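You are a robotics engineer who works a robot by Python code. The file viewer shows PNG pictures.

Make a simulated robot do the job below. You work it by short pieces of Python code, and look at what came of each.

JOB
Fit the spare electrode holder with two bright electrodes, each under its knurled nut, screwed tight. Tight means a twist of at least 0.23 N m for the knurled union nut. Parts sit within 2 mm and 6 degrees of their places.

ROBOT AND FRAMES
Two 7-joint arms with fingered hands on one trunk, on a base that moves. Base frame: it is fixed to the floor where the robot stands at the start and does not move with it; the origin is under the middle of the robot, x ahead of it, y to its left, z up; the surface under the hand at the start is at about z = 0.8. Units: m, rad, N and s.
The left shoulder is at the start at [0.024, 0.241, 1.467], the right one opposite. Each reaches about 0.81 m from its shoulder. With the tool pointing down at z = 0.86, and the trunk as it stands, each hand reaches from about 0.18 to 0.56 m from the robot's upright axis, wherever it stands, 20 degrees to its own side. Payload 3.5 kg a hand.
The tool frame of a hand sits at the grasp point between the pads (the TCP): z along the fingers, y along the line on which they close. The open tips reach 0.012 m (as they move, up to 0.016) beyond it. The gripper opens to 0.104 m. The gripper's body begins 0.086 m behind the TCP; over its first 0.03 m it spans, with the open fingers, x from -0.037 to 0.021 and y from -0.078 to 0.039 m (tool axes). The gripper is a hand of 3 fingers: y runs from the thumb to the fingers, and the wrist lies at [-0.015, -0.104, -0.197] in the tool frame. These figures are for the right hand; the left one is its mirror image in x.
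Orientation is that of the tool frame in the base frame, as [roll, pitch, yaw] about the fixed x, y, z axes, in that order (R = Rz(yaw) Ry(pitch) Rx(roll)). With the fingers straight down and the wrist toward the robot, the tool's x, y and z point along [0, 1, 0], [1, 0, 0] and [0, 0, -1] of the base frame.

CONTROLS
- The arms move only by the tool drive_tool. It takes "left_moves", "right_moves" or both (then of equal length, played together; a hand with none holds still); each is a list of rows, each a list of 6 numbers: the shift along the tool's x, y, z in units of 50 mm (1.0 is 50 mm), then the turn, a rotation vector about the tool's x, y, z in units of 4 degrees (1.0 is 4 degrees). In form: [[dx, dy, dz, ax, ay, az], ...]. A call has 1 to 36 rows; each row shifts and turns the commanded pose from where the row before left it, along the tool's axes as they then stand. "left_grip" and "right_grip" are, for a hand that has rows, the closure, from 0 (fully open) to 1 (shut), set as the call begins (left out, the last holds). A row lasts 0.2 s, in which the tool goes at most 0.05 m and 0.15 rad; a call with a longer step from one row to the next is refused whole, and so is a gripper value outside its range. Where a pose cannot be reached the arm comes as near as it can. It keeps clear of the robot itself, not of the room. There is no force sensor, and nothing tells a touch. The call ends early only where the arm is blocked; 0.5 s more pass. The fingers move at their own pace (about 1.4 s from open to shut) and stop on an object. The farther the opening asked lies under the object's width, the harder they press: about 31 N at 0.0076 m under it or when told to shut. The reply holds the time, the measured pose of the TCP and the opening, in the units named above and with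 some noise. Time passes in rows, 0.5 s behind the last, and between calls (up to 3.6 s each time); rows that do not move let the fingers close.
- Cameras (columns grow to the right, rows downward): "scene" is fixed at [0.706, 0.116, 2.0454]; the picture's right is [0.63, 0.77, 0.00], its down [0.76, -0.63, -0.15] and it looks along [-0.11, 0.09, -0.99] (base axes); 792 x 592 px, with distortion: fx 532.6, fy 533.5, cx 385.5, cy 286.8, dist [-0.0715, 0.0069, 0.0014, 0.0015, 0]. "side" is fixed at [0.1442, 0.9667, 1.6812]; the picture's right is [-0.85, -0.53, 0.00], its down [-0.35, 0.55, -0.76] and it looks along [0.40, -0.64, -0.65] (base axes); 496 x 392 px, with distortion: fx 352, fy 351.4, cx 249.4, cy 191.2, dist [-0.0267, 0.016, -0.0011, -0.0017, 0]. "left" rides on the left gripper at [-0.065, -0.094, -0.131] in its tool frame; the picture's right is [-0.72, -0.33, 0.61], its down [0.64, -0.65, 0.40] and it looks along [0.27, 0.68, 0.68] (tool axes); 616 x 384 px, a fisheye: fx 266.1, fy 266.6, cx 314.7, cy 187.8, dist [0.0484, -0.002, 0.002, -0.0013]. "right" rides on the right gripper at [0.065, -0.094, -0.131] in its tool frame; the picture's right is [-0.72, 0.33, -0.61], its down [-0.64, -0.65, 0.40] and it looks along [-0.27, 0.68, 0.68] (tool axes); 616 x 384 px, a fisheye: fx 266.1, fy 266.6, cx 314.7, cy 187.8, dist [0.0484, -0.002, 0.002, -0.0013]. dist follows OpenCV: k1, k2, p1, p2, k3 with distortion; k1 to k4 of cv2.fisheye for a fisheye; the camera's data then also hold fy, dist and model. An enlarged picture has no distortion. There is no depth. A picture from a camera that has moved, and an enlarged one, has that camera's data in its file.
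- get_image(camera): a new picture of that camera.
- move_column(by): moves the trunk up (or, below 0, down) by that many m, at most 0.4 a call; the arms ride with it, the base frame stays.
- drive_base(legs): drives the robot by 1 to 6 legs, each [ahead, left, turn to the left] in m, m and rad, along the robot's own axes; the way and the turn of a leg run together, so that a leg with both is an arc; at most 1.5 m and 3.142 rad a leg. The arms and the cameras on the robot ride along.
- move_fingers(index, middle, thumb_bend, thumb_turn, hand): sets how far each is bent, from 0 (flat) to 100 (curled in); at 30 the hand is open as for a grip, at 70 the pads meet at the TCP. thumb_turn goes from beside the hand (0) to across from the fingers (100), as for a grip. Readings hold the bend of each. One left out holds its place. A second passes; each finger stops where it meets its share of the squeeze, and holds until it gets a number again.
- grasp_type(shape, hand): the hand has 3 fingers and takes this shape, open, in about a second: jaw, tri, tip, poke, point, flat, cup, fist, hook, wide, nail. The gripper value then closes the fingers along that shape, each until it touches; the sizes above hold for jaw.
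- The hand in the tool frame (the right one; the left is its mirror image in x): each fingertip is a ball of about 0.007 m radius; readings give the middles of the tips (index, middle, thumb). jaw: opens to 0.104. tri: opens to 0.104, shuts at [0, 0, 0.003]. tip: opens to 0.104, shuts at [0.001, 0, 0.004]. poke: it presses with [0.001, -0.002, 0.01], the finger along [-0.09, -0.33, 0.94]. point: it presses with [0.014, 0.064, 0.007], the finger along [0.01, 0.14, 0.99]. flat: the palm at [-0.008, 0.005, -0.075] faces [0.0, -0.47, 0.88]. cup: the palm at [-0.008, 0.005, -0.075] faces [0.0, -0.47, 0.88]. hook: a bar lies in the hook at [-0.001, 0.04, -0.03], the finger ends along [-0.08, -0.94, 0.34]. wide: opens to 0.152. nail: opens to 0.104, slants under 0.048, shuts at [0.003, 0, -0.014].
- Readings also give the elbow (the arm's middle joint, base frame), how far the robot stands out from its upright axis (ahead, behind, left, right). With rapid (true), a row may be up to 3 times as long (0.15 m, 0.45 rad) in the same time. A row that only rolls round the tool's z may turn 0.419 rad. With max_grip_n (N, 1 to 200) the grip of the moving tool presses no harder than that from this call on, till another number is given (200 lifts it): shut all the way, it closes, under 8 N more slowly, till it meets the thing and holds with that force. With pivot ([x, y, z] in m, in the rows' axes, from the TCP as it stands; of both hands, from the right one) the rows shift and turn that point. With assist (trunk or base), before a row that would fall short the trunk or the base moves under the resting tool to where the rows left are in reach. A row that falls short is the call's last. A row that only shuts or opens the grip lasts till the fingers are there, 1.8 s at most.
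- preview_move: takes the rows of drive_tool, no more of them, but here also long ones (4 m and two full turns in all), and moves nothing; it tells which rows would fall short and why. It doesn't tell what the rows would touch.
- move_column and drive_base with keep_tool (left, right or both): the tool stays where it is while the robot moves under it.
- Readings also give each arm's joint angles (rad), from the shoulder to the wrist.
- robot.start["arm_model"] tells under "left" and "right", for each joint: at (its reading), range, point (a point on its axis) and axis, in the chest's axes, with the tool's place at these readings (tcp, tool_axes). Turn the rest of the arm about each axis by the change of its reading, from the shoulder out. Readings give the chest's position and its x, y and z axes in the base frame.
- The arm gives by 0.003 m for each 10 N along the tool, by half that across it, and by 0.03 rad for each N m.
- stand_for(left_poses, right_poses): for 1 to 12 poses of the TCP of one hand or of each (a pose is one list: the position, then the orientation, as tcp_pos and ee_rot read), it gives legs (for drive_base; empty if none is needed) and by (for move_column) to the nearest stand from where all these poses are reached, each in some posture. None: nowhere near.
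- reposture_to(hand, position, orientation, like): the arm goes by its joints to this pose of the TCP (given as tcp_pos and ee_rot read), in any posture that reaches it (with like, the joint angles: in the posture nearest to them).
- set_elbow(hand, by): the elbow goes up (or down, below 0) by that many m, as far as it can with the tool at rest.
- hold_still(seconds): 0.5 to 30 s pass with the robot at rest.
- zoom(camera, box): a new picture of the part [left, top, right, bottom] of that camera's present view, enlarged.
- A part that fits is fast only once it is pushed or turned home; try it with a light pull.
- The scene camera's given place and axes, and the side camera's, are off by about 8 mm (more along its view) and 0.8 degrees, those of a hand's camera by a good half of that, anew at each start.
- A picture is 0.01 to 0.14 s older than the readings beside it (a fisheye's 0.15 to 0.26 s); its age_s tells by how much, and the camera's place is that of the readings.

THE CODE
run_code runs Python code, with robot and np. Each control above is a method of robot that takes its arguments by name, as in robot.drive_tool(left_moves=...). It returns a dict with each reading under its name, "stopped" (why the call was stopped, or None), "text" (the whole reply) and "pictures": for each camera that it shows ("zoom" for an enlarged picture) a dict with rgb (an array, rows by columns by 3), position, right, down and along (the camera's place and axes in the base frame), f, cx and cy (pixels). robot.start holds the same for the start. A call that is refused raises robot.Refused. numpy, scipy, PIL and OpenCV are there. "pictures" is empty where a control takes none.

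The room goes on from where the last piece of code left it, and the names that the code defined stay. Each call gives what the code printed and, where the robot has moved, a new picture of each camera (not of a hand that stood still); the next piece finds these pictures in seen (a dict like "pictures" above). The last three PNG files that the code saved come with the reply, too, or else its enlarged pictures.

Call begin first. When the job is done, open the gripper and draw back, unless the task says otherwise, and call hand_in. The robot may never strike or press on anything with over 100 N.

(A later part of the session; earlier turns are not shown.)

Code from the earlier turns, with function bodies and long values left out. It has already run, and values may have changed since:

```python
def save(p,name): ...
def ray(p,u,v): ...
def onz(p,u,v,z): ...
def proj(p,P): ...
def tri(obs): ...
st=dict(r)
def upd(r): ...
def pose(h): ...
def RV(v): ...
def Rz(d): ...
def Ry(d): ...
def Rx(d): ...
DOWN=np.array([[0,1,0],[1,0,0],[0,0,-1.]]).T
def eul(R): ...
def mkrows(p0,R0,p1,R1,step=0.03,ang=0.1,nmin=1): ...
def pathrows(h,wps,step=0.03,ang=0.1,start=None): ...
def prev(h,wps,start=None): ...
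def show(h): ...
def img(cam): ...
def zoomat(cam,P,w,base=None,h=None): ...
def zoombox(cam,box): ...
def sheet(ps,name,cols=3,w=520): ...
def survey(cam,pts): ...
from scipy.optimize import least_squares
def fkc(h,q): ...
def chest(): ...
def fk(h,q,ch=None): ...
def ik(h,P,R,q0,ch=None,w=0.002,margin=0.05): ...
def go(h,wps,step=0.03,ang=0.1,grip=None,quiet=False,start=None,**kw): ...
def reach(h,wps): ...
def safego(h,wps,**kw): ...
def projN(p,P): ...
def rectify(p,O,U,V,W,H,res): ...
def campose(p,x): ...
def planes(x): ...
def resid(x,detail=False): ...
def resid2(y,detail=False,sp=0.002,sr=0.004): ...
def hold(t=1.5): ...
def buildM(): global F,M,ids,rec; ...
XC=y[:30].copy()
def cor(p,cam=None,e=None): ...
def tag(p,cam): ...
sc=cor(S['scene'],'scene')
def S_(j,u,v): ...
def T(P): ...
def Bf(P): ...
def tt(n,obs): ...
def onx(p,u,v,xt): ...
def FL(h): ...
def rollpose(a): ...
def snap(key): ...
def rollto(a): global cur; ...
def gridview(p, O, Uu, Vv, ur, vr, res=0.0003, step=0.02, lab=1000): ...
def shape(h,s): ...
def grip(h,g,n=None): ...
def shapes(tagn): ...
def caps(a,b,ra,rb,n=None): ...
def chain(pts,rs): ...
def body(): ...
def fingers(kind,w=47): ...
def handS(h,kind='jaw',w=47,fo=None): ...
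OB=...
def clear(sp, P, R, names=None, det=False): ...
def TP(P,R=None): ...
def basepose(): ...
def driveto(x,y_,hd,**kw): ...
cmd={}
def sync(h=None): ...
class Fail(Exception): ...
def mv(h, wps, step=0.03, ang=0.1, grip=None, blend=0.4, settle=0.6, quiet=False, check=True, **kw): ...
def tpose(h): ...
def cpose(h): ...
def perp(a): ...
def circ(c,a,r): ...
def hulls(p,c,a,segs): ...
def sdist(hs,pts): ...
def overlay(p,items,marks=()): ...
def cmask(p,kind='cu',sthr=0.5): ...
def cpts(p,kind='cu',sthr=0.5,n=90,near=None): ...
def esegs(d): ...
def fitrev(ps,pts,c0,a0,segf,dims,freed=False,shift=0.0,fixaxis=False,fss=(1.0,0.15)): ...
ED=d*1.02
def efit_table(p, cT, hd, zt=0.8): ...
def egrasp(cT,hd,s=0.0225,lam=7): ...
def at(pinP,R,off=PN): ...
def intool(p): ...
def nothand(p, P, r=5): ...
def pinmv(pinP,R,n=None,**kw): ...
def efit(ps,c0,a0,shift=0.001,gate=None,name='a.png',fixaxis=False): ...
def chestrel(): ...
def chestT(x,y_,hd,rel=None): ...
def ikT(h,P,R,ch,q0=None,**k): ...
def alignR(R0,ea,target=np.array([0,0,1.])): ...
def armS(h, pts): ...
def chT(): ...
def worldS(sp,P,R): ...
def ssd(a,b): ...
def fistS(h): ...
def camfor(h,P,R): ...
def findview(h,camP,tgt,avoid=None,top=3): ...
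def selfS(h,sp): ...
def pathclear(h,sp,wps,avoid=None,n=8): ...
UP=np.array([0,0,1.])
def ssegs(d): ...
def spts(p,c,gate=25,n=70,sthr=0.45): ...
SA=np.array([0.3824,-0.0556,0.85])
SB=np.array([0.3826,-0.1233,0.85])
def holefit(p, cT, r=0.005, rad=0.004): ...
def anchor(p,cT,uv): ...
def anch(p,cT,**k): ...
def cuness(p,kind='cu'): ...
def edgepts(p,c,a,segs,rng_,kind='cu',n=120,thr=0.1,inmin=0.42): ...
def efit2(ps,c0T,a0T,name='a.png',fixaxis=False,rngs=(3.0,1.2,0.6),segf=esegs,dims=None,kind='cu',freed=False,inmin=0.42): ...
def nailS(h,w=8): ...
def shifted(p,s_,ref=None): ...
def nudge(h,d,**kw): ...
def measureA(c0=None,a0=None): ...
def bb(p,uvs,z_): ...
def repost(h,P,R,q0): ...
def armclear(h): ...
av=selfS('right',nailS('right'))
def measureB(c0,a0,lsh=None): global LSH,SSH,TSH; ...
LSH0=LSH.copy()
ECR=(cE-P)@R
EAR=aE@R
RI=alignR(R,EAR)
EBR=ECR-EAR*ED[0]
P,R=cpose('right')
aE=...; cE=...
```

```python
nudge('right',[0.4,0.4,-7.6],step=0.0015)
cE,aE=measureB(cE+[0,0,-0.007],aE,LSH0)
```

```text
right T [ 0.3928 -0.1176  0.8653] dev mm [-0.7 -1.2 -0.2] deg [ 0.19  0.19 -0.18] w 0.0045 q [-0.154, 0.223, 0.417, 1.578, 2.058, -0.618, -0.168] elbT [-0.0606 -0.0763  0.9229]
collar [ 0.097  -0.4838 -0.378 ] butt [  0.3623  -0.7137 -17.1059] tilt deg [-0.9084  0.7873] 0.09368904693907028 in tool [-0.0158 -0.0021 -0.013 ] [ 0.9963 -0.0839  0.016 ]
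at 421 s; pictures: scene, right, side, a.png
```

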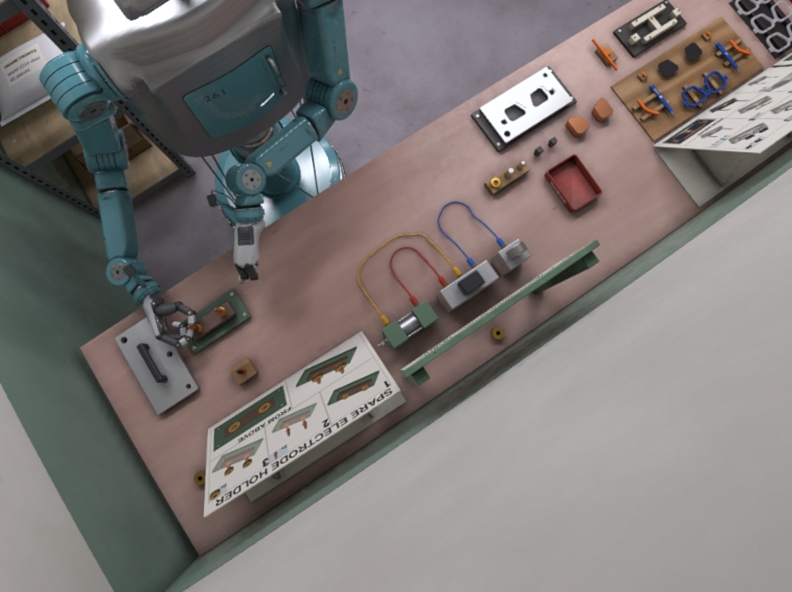

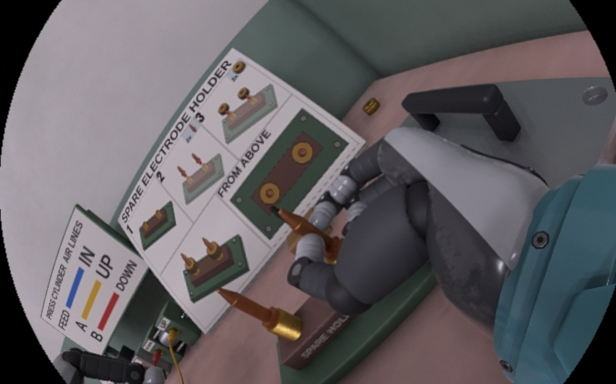

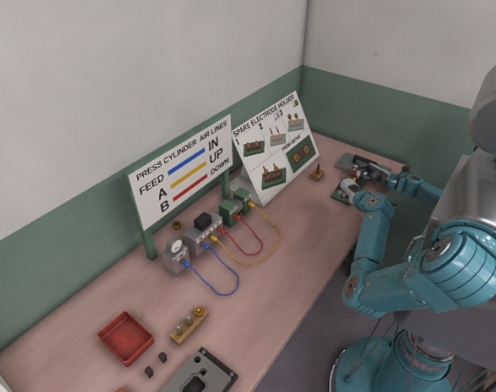

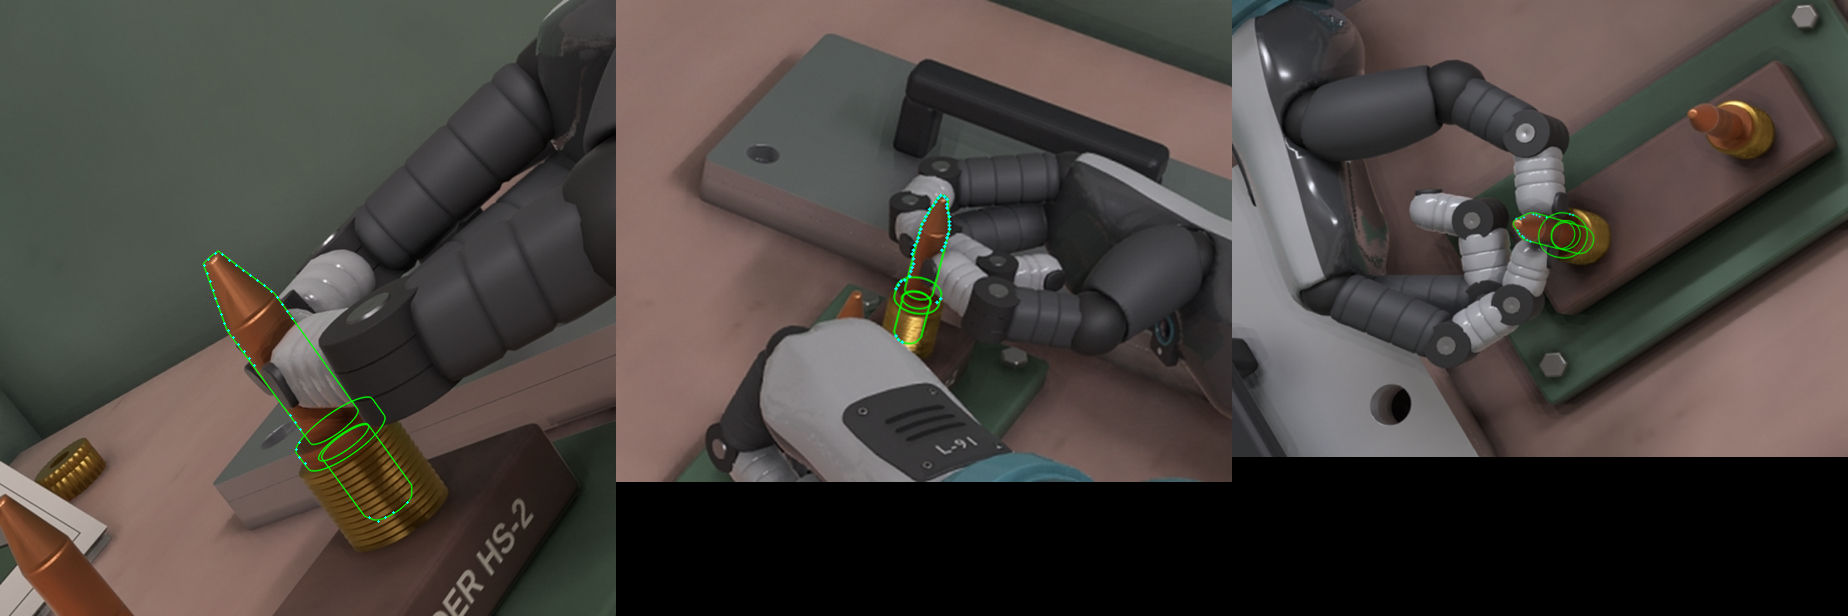

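```python
nudge('right',[0,0,-1.0],step=0.001)
grip('right',0.7); hold(0.6); print(st['right_width'])
P,R=cpose('right')
mv('right',[(P+[0,0,0.055],R),(P+[0,0,0.09]-R[:,2]*0.05,R)],step=0.008)
z=shifted(zoomat('left',Bf((SA+SB)/2+[0,0,0.02]),130),LSH0); z2_=shifted(zoomat('side',Bf((SA+SB)/2+[0,0,0.02]),50),SSH)
sheet([overlay(p,[(Bf(S_),UP,esegs(ED)[1:]) for S_ in(SA,SB)]) for p in(z,z2_)],'a.png',cols=2,w=800)
```

```text
right T [ 0.3923 -0.1172  0.8664] dev mm [-1.1 -0.9  1.9] deg [ 0.19  0.19 -0.18] w 0.0046 q [-0.152, 0.222, 0.417, 1.573, 2.058, -0.62, -0.169] elbT [-0.0606 -0.0763  0.9229]
0.0308
right T [ 0.359  -0.1526  0.9534] dev mm [-1.1  1.  -0.3] deg [ 0.19  0.19 -0.18] w 0.0308 q [-0.367, 0.419, 0.492, 1.887, 2.042, -0.49, 0.161] elbT [-0.1129 -0.1332  0.9606]
at 429 s; pictures: scene, right, side, a.png
```

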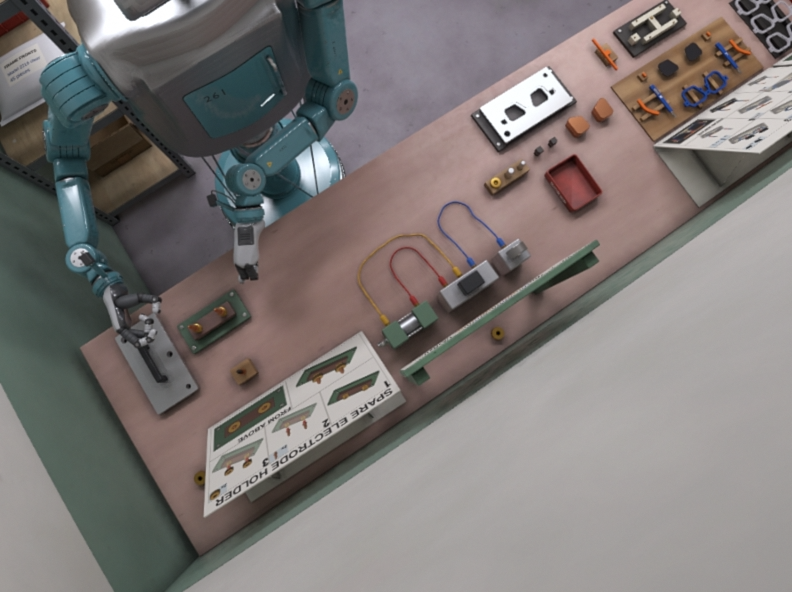

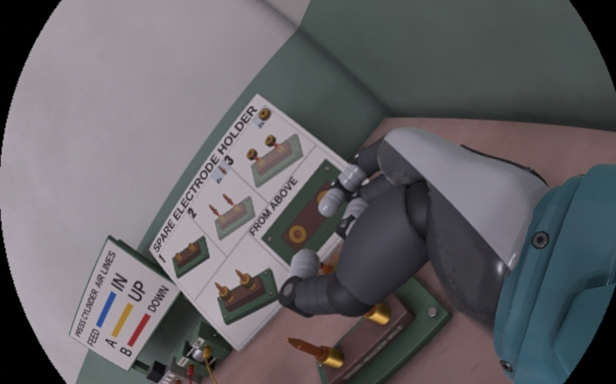

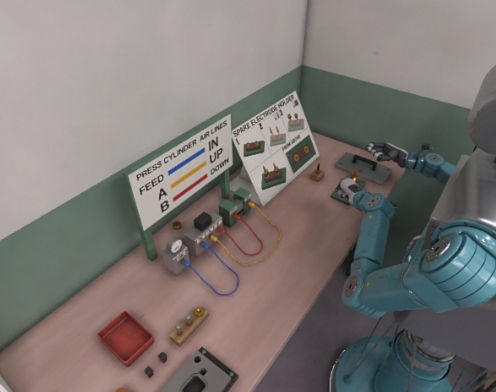

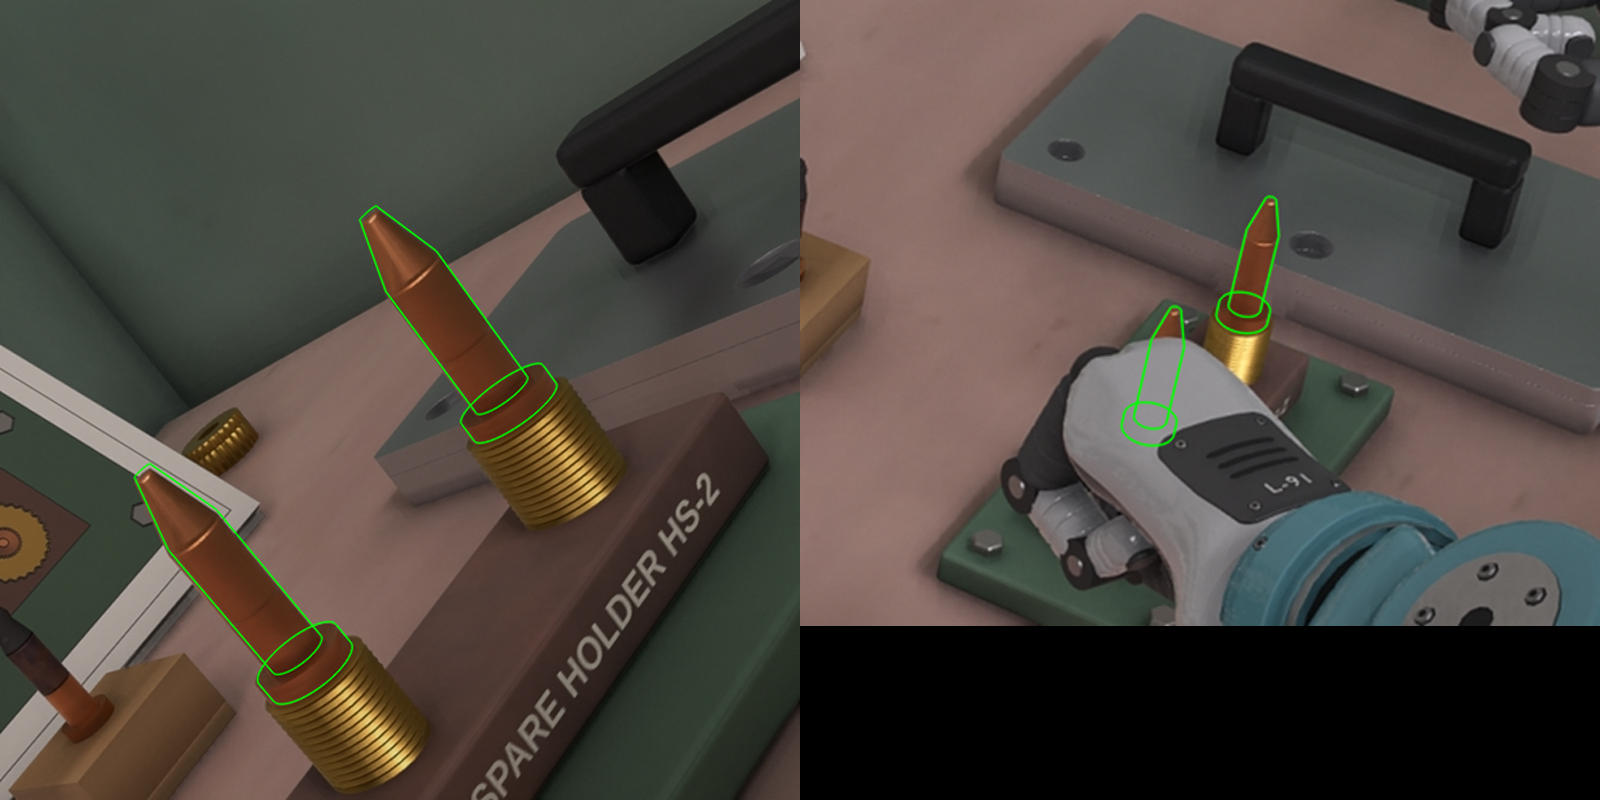

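```python
OB['elB']=[0.375,0.39,-0.131,-0.116,0.8,0.897]
mv('left',[([0.40,0.2,0.97],Rz(-25)@Ry(-30)@DOWN),([0.42,0.42,1.02],Rz(-10)@Ry(-35)@DOWN)])
def jointpath(h,P,R,q0,n=10,sp=None,bump=0.0):
    qa=np.array(st[h+'_joint angles']); qb,e,pts=ikT(h,P,R,chT(),q0=q0); w=[];cl=[]
    if e>0.002: raise Fail('ik %f'%e)
    for s_ in np.linspace(0,1,n+1)[1:]:
        p,Rr,pts,_=fk(h,qa+(qb-qa)*s_,chT()); p=p+[0,0,bump*np.sin(np.pi*s_)]; w.append((p,Rr)); cl.append(round(1000*clear(sp if sp is not None else handS(h,'jaw',60),p,Rr)))
    w[-1]=(np.array(P,float),R); print(qb,cl)
    if min(cl)<20: raise Fail('clearance')
    return w
mv('right',jointpath('right',np.array([0.45,-0.17,0.99]),Rz(-10)@Ry(-20)@DOWN,[0.1,0.2,0.2,2.0,0.3,-1.2,0.1],bump=0.03))
shape('right','tri')
zn1=zoomat('right',Bf([0.668,-0.30,0.81]),90)
zn2=zoomat('scene',Bf([0.66,-0.28,0.82]),90)
```

```text
left T [0.4199 0.4202 1.0214] dev mm [-0.1  0.2  1.4] deg [-0.07 -0.09 -0.05] w 0.0001 q [0.555, 0.895, -0.703, 2.463, 0.01, -1.192, 1.012] elbT [0.0996 0.7078 1.0354]
[ 0.3379  0.421   0.3128  2.0998  0.3804 -1.4019  0.0797] [56, 70, 66, 62, 58, 56, 58, 57, 64, 81]
right T [ 0.4496 -0.1718  0.9898] dev mm [-0.4 -1.8 -0.2] deg [-0.17  0.   -0.34] w 0.0308 q [0.225, 1.075, -0.054, 2.094, 0.522, -1.08, 0.747] elbT [ 0.0341 -0.2625  1.0718]
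at 439 s; pictures: scene, right, left, side, 900_zoom.png, 902_zoom.png
```

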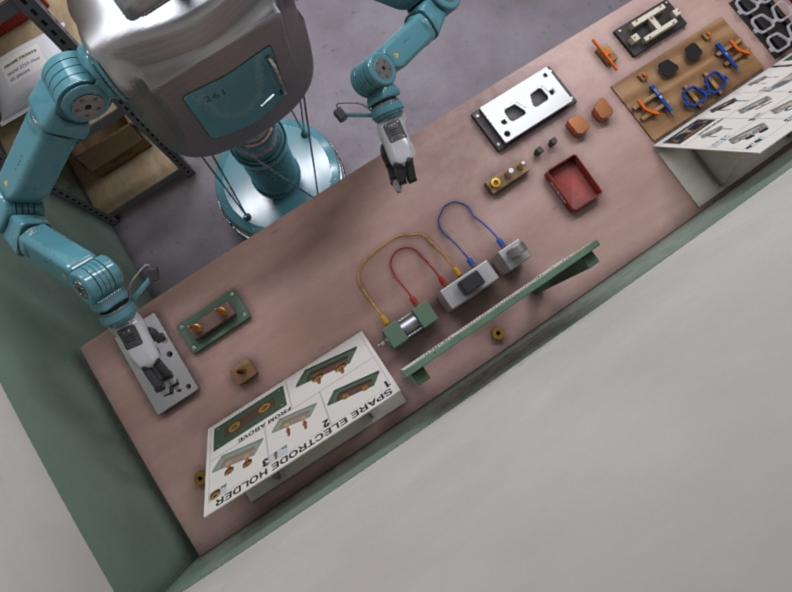

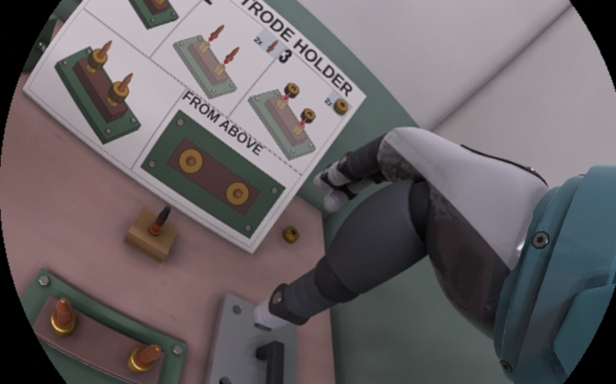

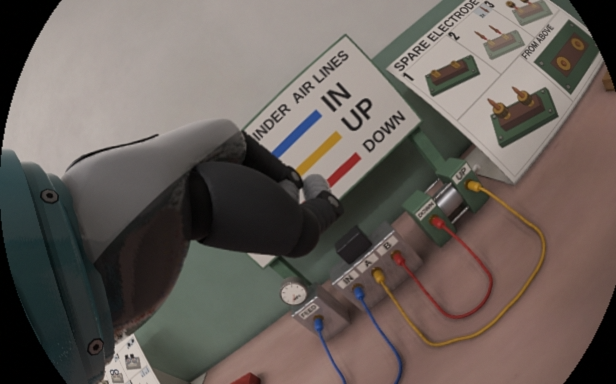

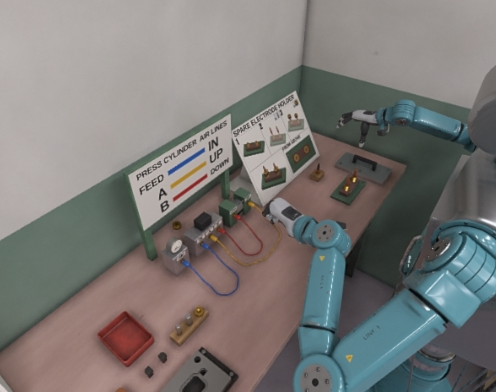

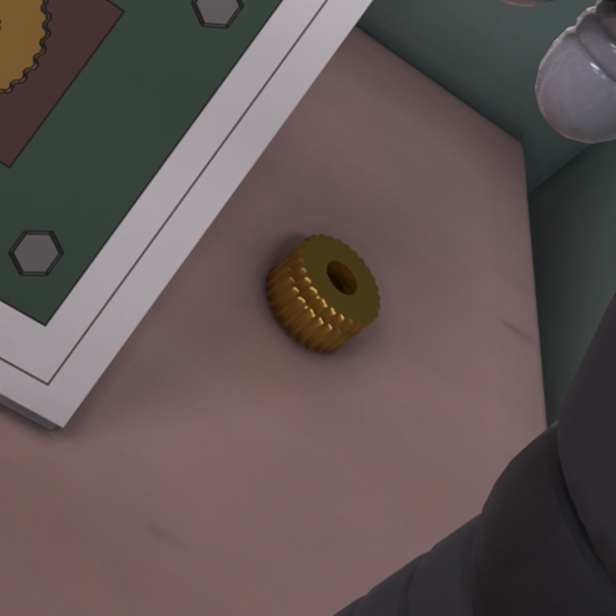

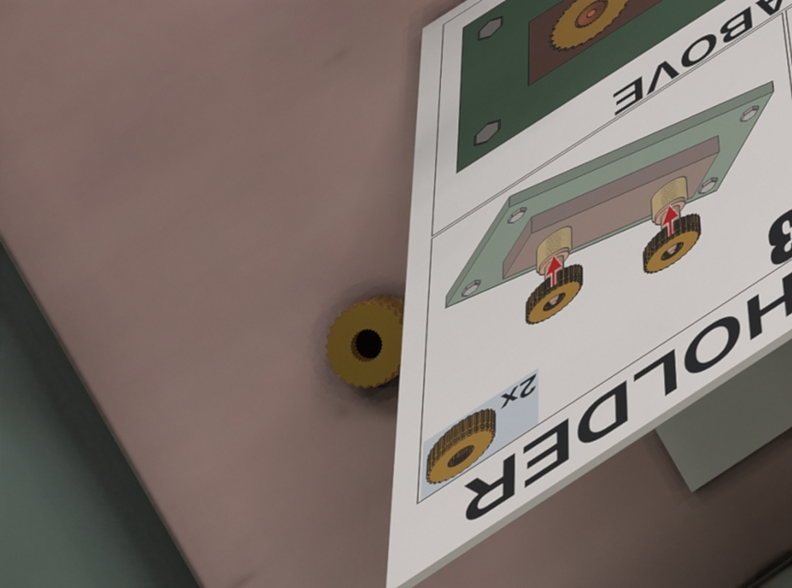

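```python
def nsegs(d): return [[(0,d[0]),(d[1],d[0])]]
ND=np.array([0.0162,0.0155])
X,e=tri([(zn1,342,277),(zn2,366,344)]); print('nut2 top',T(X),e)
X2,e=tri([(zn1,61,428),(zn2,422,28)]); print('board corner',T(X2),e)
bp,bn=planes(XC)['board']
def onboard(p,u,v):
    o,d=ray(p,u,v); return T(o+d*((bp-o)@bn)/(d@bn))
print('board edge',onboard(zn1,61,428),onboard(zn1,370,2),onboard(zn2,387,586),onboard(sc,204,517),onboard(sc,406,403),onboard(sc,362,331))
print('table side',T(onz(zn1,524,146,0.8)),T(onz(zn1,545,420,0.8)),'prop',T(onz(zn2,695,491,0.805)),T(onz(zn2,657,431,0.805)))
c,a,e=efit2([zn1],T(X)-[0,0,0.0155],UP,fixaxis=True,segf=nsegs,dims=ND,kind='br',inmin=0.3,rngs=(2,1)); print(c,e)
for k in range(10):
    z0=0.8+k*0.027; OB['board%d_'%k]=[0.583+(z0-0.8)*0.581-0.003,0.583+(z0+0.027-0.8)*0.581+0.012,-0.25,0.18,z0,z0+0.027]
```

```text
nut2 top [ 0.6678 -0.299   0.8193] [0.0, 0.0]
board corner [ 0.5843 -0.2302  0.8083] [0.0001, 0.0001]
board edge [ 0.5844 -0.2302  0.8082] [ 0.6425 -0.2311  0.9086] [ 0.732  -0.2323  1.0636] [ 0.7336 -0.232   1.0665] [0.7635 0.18   1.1044] [0.5935 0.1872 0.8099]
table side [ 0.8164 -0.3993  0.8   ] [ 0.6857 -0.3982  0.8   ] prop [ 0.7761 -0.2329  0.805 ] [ 0.7511 -0.2335  0.805 ]
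[ 0.7048 -0.3224  0.7738] 0.1233126080983157
at 439 s; pictures: a.png
```

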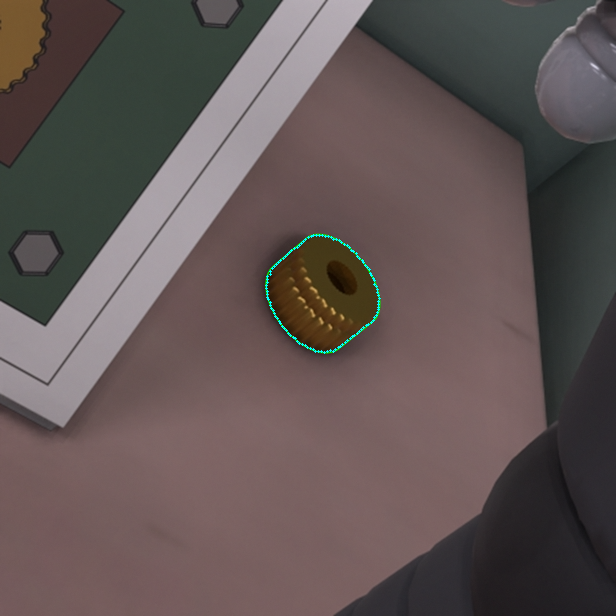

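```python
for k in range(10): OB['board%d_'%k][2]=-0.234; OB['board%d_'%k][3]=0.19
OB['prop']=[0.6,0.78,-0.234,0.19,0.8,0.81]
N2=np.array([0.669,-0.30,0.8])
W=[([0.55,-0.25,0.95],Rz(-12)@DOWN)]
print(pathclear('right',handS('right','jaw',60),W))
mv('right',W,grip=0.5); print(armclear('right'))
X,Y,H=st['robot x, y, heading']
r=upd(robot.drive_base(legs=[[0,0,float(np.radians(18))]],keep_tool='right')); hold(0.5); print([l for l in r['text'].split('\n') if l.split(':')[0] not in r],basepose(),armclear('right'))
driveto(0.015,0.215,18,keep_tool='right'); sync()
print(tpose('right')[0],st['right_joint angles'],armclear('right'),tpose('left')[0])
```

```text
[86, 94, 103, 96, 85, 72, 61, 49]
right T [ 0.5511 -0.2488  0.9463] dev mm [ 1.1  1.2 -3.7] deg [-0.01  0.21  0.23] w 0.0525 q [0.983, 0.801, -0.426, 1.14, 0.77, -1.203, 0.166] elbT [ 0.1743 -0.2092  1.09  ]
({}, array([ 0.1746, -0.208 ,  1.0904]))
[] [-0.0706  0.2417 18.0137] ({}, array([ 0.168 , -0.2416,  1.1429]))
base [ 0.0148  0.2152 18.1283] [] [0.503, 0.24, 0.537, 0.653]
[ 0.5535 -0.2456  0.9483] [-0.429, 1.007, 0.799, 1.862, 0.915, -1.253, 0.393] ({}, array([ 0.176 , -0.2631,  1.0798])) [0.424  0.5388 1.022 ]
at 448 s; pictures: scene, right, left, side
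```

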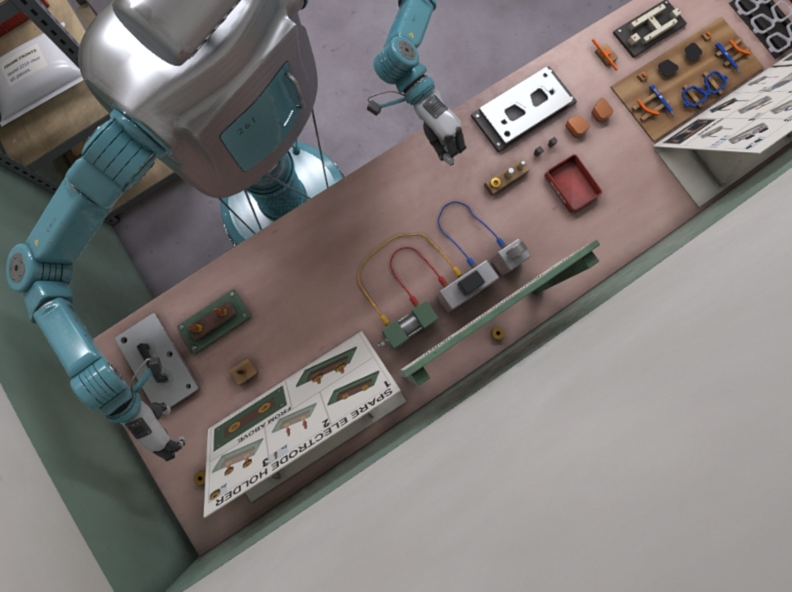

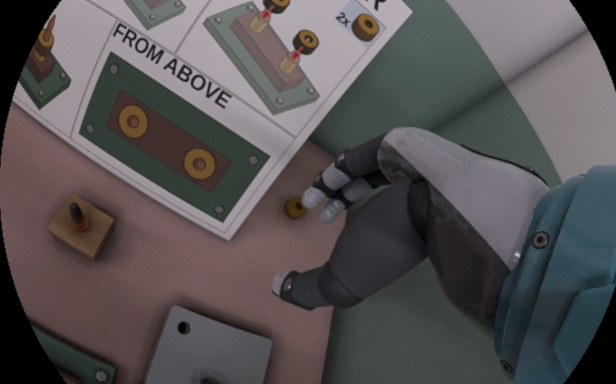

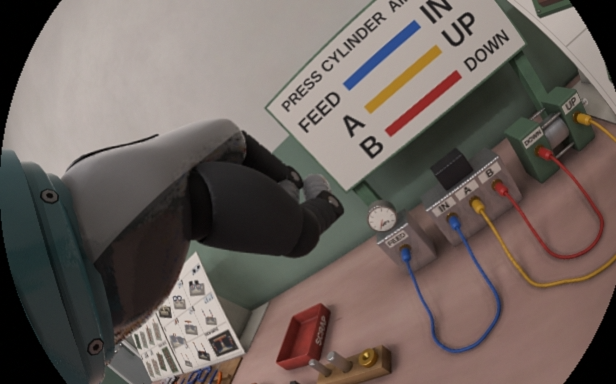

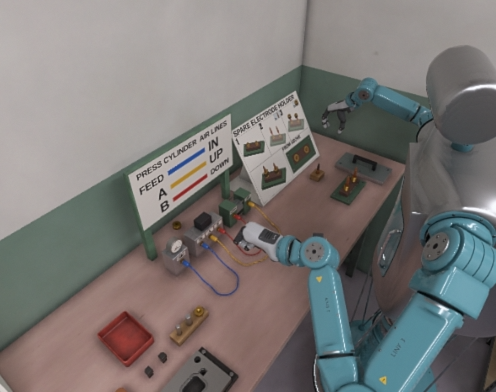

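```python
GR=Rz(-8)@DOWN
W=[(N2+[-0.04,0.0,0.085],GR)]
print(pathclear('right',handS('right','jaw',55),W+[(N2+[0,0,0.013],GR)],n=4),clear(handS('right','jaw',55),N2+[0,0,0.013],GR,det=True))
print(robot.preview_move(right_moves=pathrows('right',[TP(*w) for w in W+[(N2+[0,0,0.013],GR)]],0.02,0.1,cmd['right']))['text'].split('\n')[0])
mv('right',W,step=0.02); zn3=zoomat('right',Bf(N2+[0,0,0.008]),90)
mv('right',[(N2+[-0.012,0.0,0.045],GR)],step=0.015); zn4=zoomat('right',Bf(N2+[0,0,0.008]),110); print(armclear('right'))
def nfit(ps,c0,dims,zb=0.8,freed=False,name='a.png',rngs=(3,1.2,0.6)):
    c=np.array(c0,float); c[2]=zb; d=dims.copy()
    for rg in rngs:
        pts=[edgepts(p,Bf(c),UP,nsegs(d),max(2,rg*1e-3*p['f']/np.linalg.norm(Bf(c)-p['position'])),'br',n=90,inmin=0.3) for p in ps]
        def un(x): return c+[x[0],x[1],0],d+(x[2:4] if freed else 0)
        def f(x):
            cc,dd=un(x); return np.concatenate([(sdist(hulls(p,Bf(cc),UP,nsegs(dd)),P)-0.5)*np.linalg.norm(Bf(c)-p['position'])/p['f']*1000 for p,P in zip(ps,pts)])
        n=4 if freed else 2
        jac=lambda x:np.array([(f(x+np.eye(n)[i]*2e-5)-f(x))/2e-5 for i in range(n)]).T
        x=least_squares(f,np.zeros(n),jac=jac,loss='cauchy',f_scale=rg/4,x_scale=1e-3).x; c,d=un(x)
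    if name: sheet([overlay(p,[(Bf(c),UP,nsegs(d))],P) for p,P in zip(ps,pts)],name,cols=len(ps),w=500)
    return c,d
for p in(zn1,zn3,zn4): print(nfit([p],N2,np.array([0.0148,0.015]),freed=True,name=None))
print(nfit([zn1,zn3,zn4],N2,np.array([0.0148,0.015]),freed=True))
```

```text
[31, 30, 39, 46, 43, 37, 20, 2] {'table': 1.5}
every row is in reach
right T [ 0.6275 -0.3028  0.8847] dev mm [-1.5 -2.8 -0.3] deg [0.02 0.15 0.01] w 0.0524 q [-0.024, 1.169, 0.267, 1.265, 1.108, -0.906, 0.089] elbT [ 0.2472 -0.2576  1.0972]
right T [ 0.658  -0.2996  0.8447] dev mm [ 1.   0.4 -0.3] deg [ 0.06  0.03 -0.04] w 0.0524 q [0.311, 1.07, 0.021, 1.021, 1.061, -0.855, -0.044] elbT [ 0.2863 -0.2287  1.0741]
({}, array([ 0.2836, -0.2271,  1.0766]))
(array([ 0.6728, -0.3021,  0.8   ]), array([0.0147, 0.0145]))
(array([ 0.6728, -0.3017,  0.8   ]), array([0.0149, 0.0122]))
(array([ 0.669, -0.3  ,  0.8  ]), array([0.0148, 0.015 ]))
(array([ 0.6728, -0.3021,  0.8   ]), array([0.0147, 0.0146]))
at 452 s; pictures: scene, right, side, a.png
```

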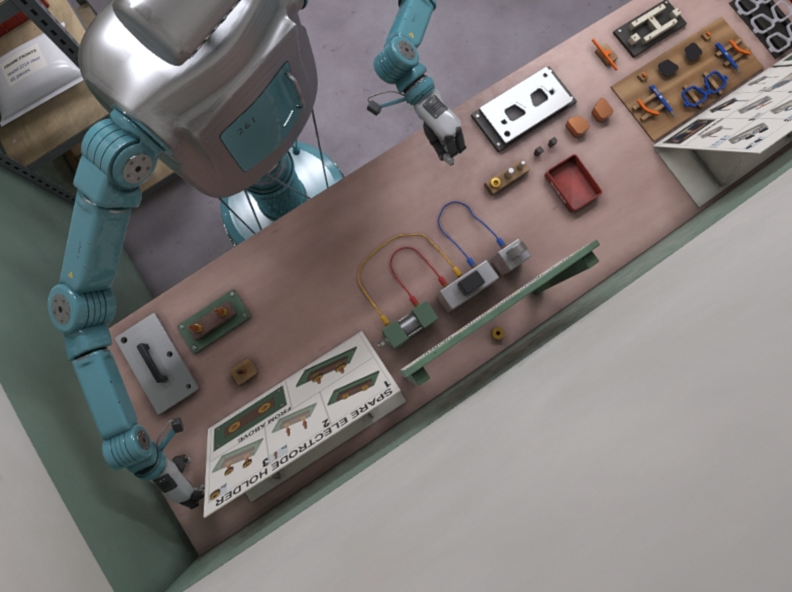

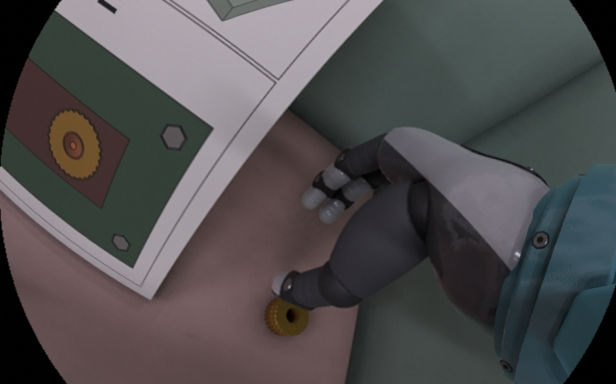

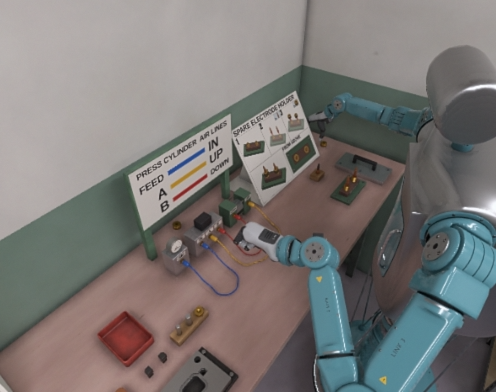

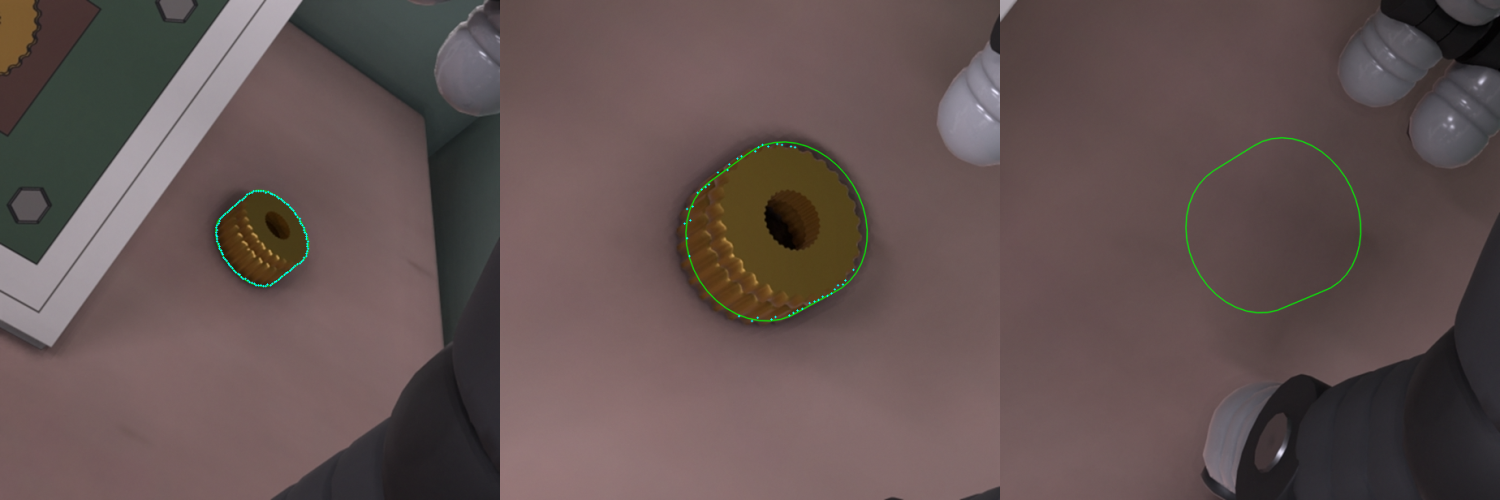

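```python
pr=img('right'); print('before hold',T(onz(pr,287,316,0.808)))
hold(1.5); pr=img('right')
zn5=zoombox('right',[232,262,342,372])
X=T(onz(pr,287,316,0.808)); ND=np.array([0.0148,0.0145])
print(nfit([zn5],X,ND,name='b.png'),tpose('right')[0],st['right_fingertips'])
sheet([zoombox('scene',[100,290,280,520]),zoombox('side',[290,110,410,220]),zn5],'a.png',cols=3,w=616)
```

```text
before hold [ 0.6139 -0.3211  0.808 ]
(array([ 0.6141, -0.3212,  0.8   ]), array([0.0148, 0.0145])) [ 0.6581 -0.2997  0.8448] [[0.0091, 0.0328, 0.0038], [-0.0091, 0.0338, 0.0043], [-0.0007, -0.0336, 0.0031]]
at 454 s; pictures: scene, side, b.png, a.png
```

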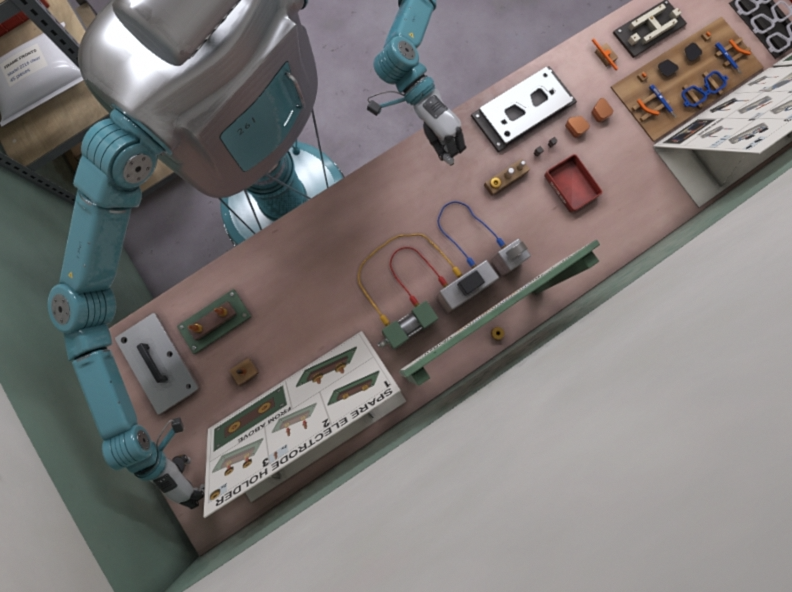

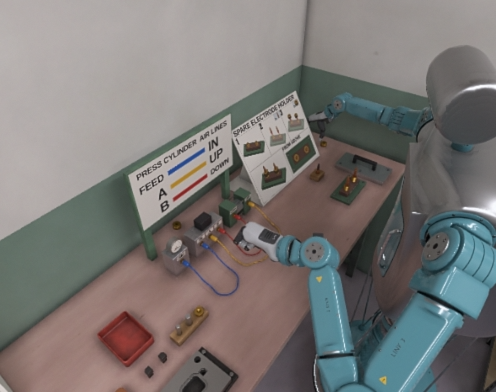

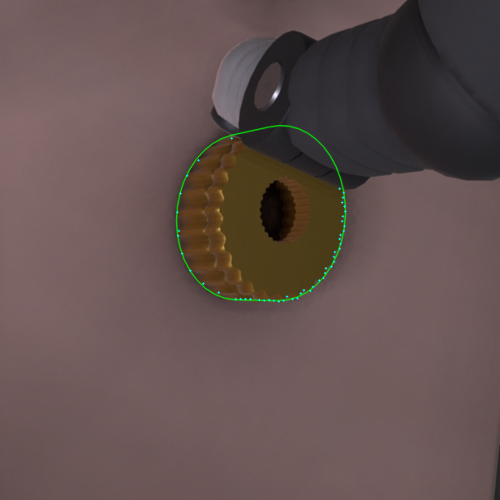

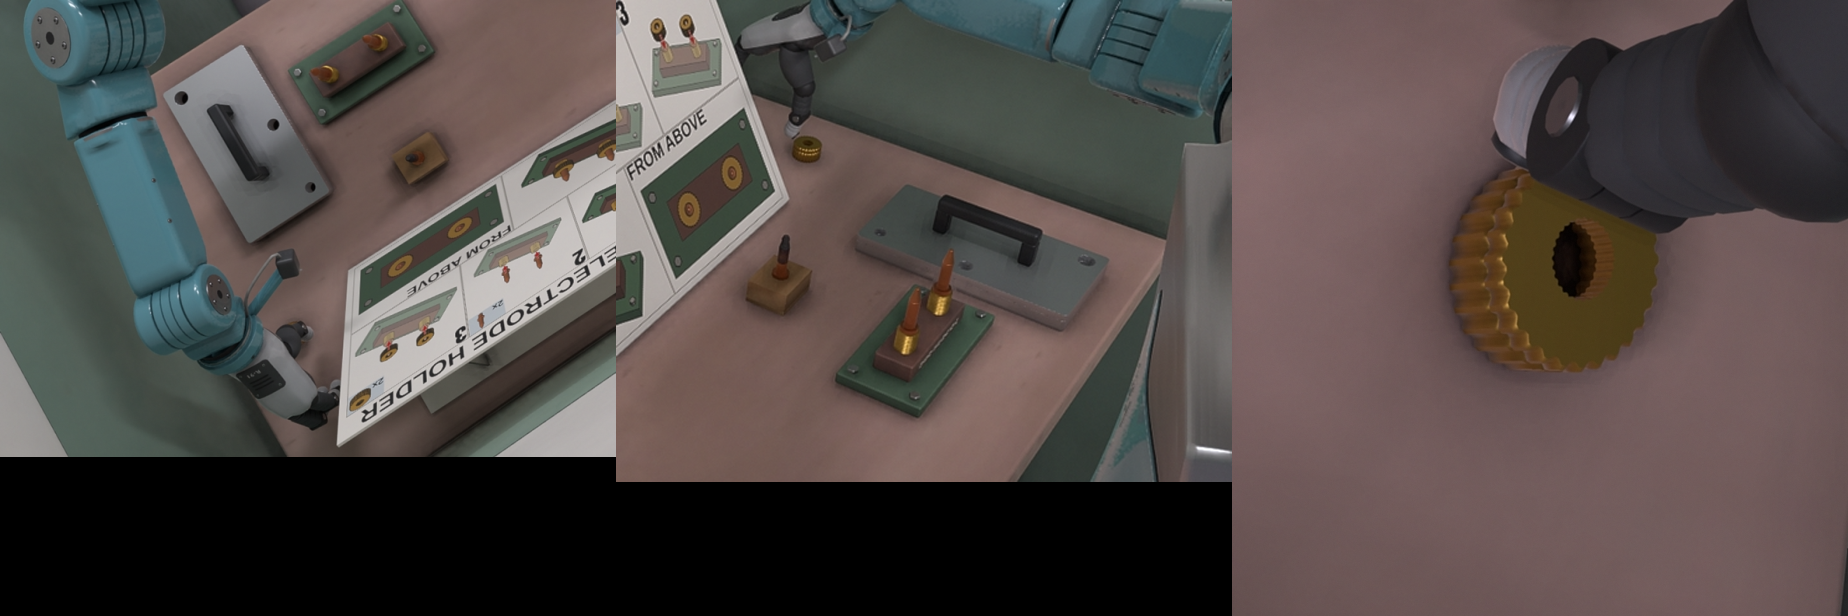

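```python
N2=np.array([0.6141,-0.3212,0.8]); GR=Rz(-16)@DOWN
print(clear(handS('right','jaw',55),N2+[0,0,0.0135],GR,det=True))
mv('right',[(N2+[-0.005,0,0.045],GR)],step=0.015); print(armclear('right'))
z=zoomat('right',Bf(N2+[0,0,0.008]),110); c,_=nfit([z],N2,ND,name=None); print(c)
mv('right',[(c+[0,0,0.028],GR)],step=0.008)
z2_=zoomat('right',Bf(N2+[0,0,0.008]),110); c,_=nfit([z2_],c,ND); print(c); N2=c
```

```text
{'table': 2.0}
right T [ 0.6081 -0.3217  0.8449] dev mm [-1.  -0.5 -0.1] deg [-0.08 -0.07  0.28] w 0.0524 q [-0.131, 1.14, 0.264, 1.258, 1.014, -0.803, 0.265] elbT [ 0.2347 -0.2595  1.0916]
({}, array([ 0.2319, -0.2568,  1.0907]))
[ 0.6141 -0.3215  0.8   ]
right T [ 0.6138 -0.3206  0.8286] dev mm [-0.3  0.9  0.6] deg [-0.03 -0.09 -0.29] w 0.0524 q [-0.049, 1.112, 0.188, 1.199, 0.993, -0.777, 0.25] elbT [ 0.2415 -0.2529  1.0794]
[ 0.6151 -0.3208  0.8   ]
at 458 s; pictures: scene, right, side, a.png
```

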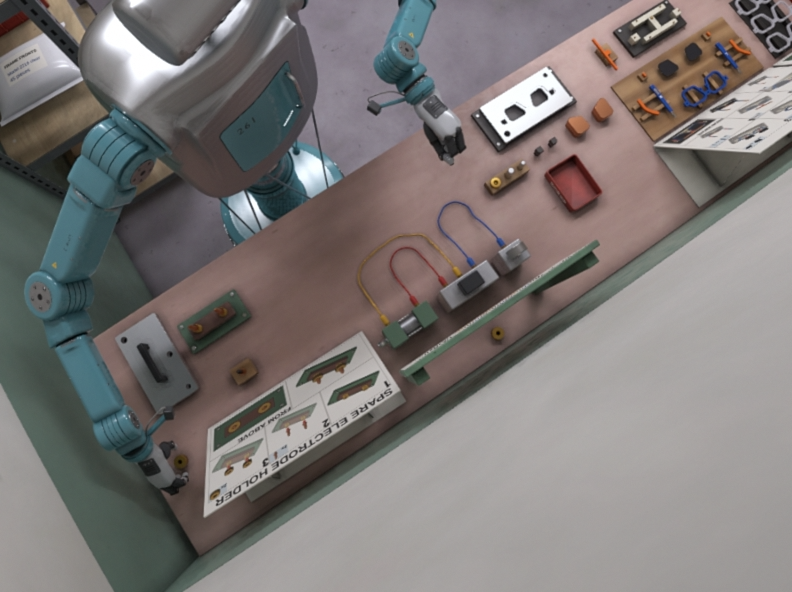

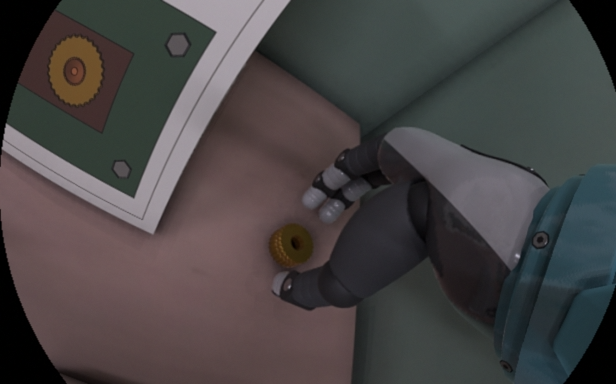

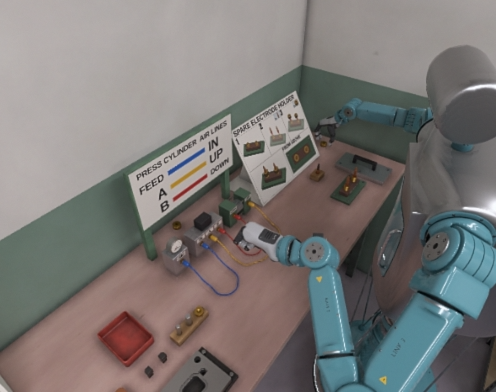

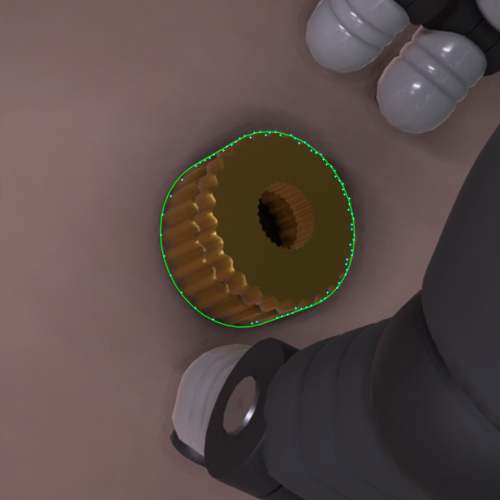

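```python
mv('right',[(N2+[0,0,0.017],GR)],step=0.004)
mv('right',[(N2+[0,0,0.013],GR)],step=0.002,blend=0)
za_=zoomat('right',Bf(N2+[0,0,0.008]),120)
grip('right',1.0,12); hold(0.8); print(st['right_width'],st['right_fingertips'])
zb_=zoomat('right',Bf(N2+[0,0,0.008]),120)
nudge('right',[0,0,25],step=0.005,blend=0.4); print(st['right_fingertips'])
zc_=zoomat('right',pose('right')[0],120)
sheet([za_,zb_,zc_],'a.png',cols=3,w=600)
```

```text
right T [ 0.6144 -0.3196  0.8174] dev mm [-0.8  1.2  0.4] deg [-0.03 -0.09 -0.29] w 0.0524 q [-0.012, 1.091, 0.155, 1.169, 0.981, -0.761, 0.237] elbT [ 0.2405 -0.2461  1.0743]
right T [ 0.6153 -0.3211  0.8122] dev mm [ 0.1 -0.2 -0.8] deg [-0.06 -0.02  0.34] w 0.0524 q [0.005, 1.082, 0.143, 1.141, 0.998, -0.747, 0.199] elbT [ 0.2442 -0.2436  1.0727]
0.017 [[0.008, 0.0152, 0.0048], [-0.0086, 0.0143, 0.0039], [0.0, -0.0233, 0.0041]]
right T [ 0.6159 -0.3217  0.8369] dev mm [ 0.8 -0.9 -1.1] deg [-0.06 -0.02  0.34] w 0.0203 q [-0.052, 1.126, 0.201, 1.206, 1.012, -0.792, 0.237] elbT [ 0.2428 -0.2515  1.0847]
[[0.009, 0.0159, 0.0033], [-0.0088, 0.0148, 0.0029], [-0.0004, -0.0202, 0.0032]]
at 465 s; pictures: scene, right, side, a.png
```

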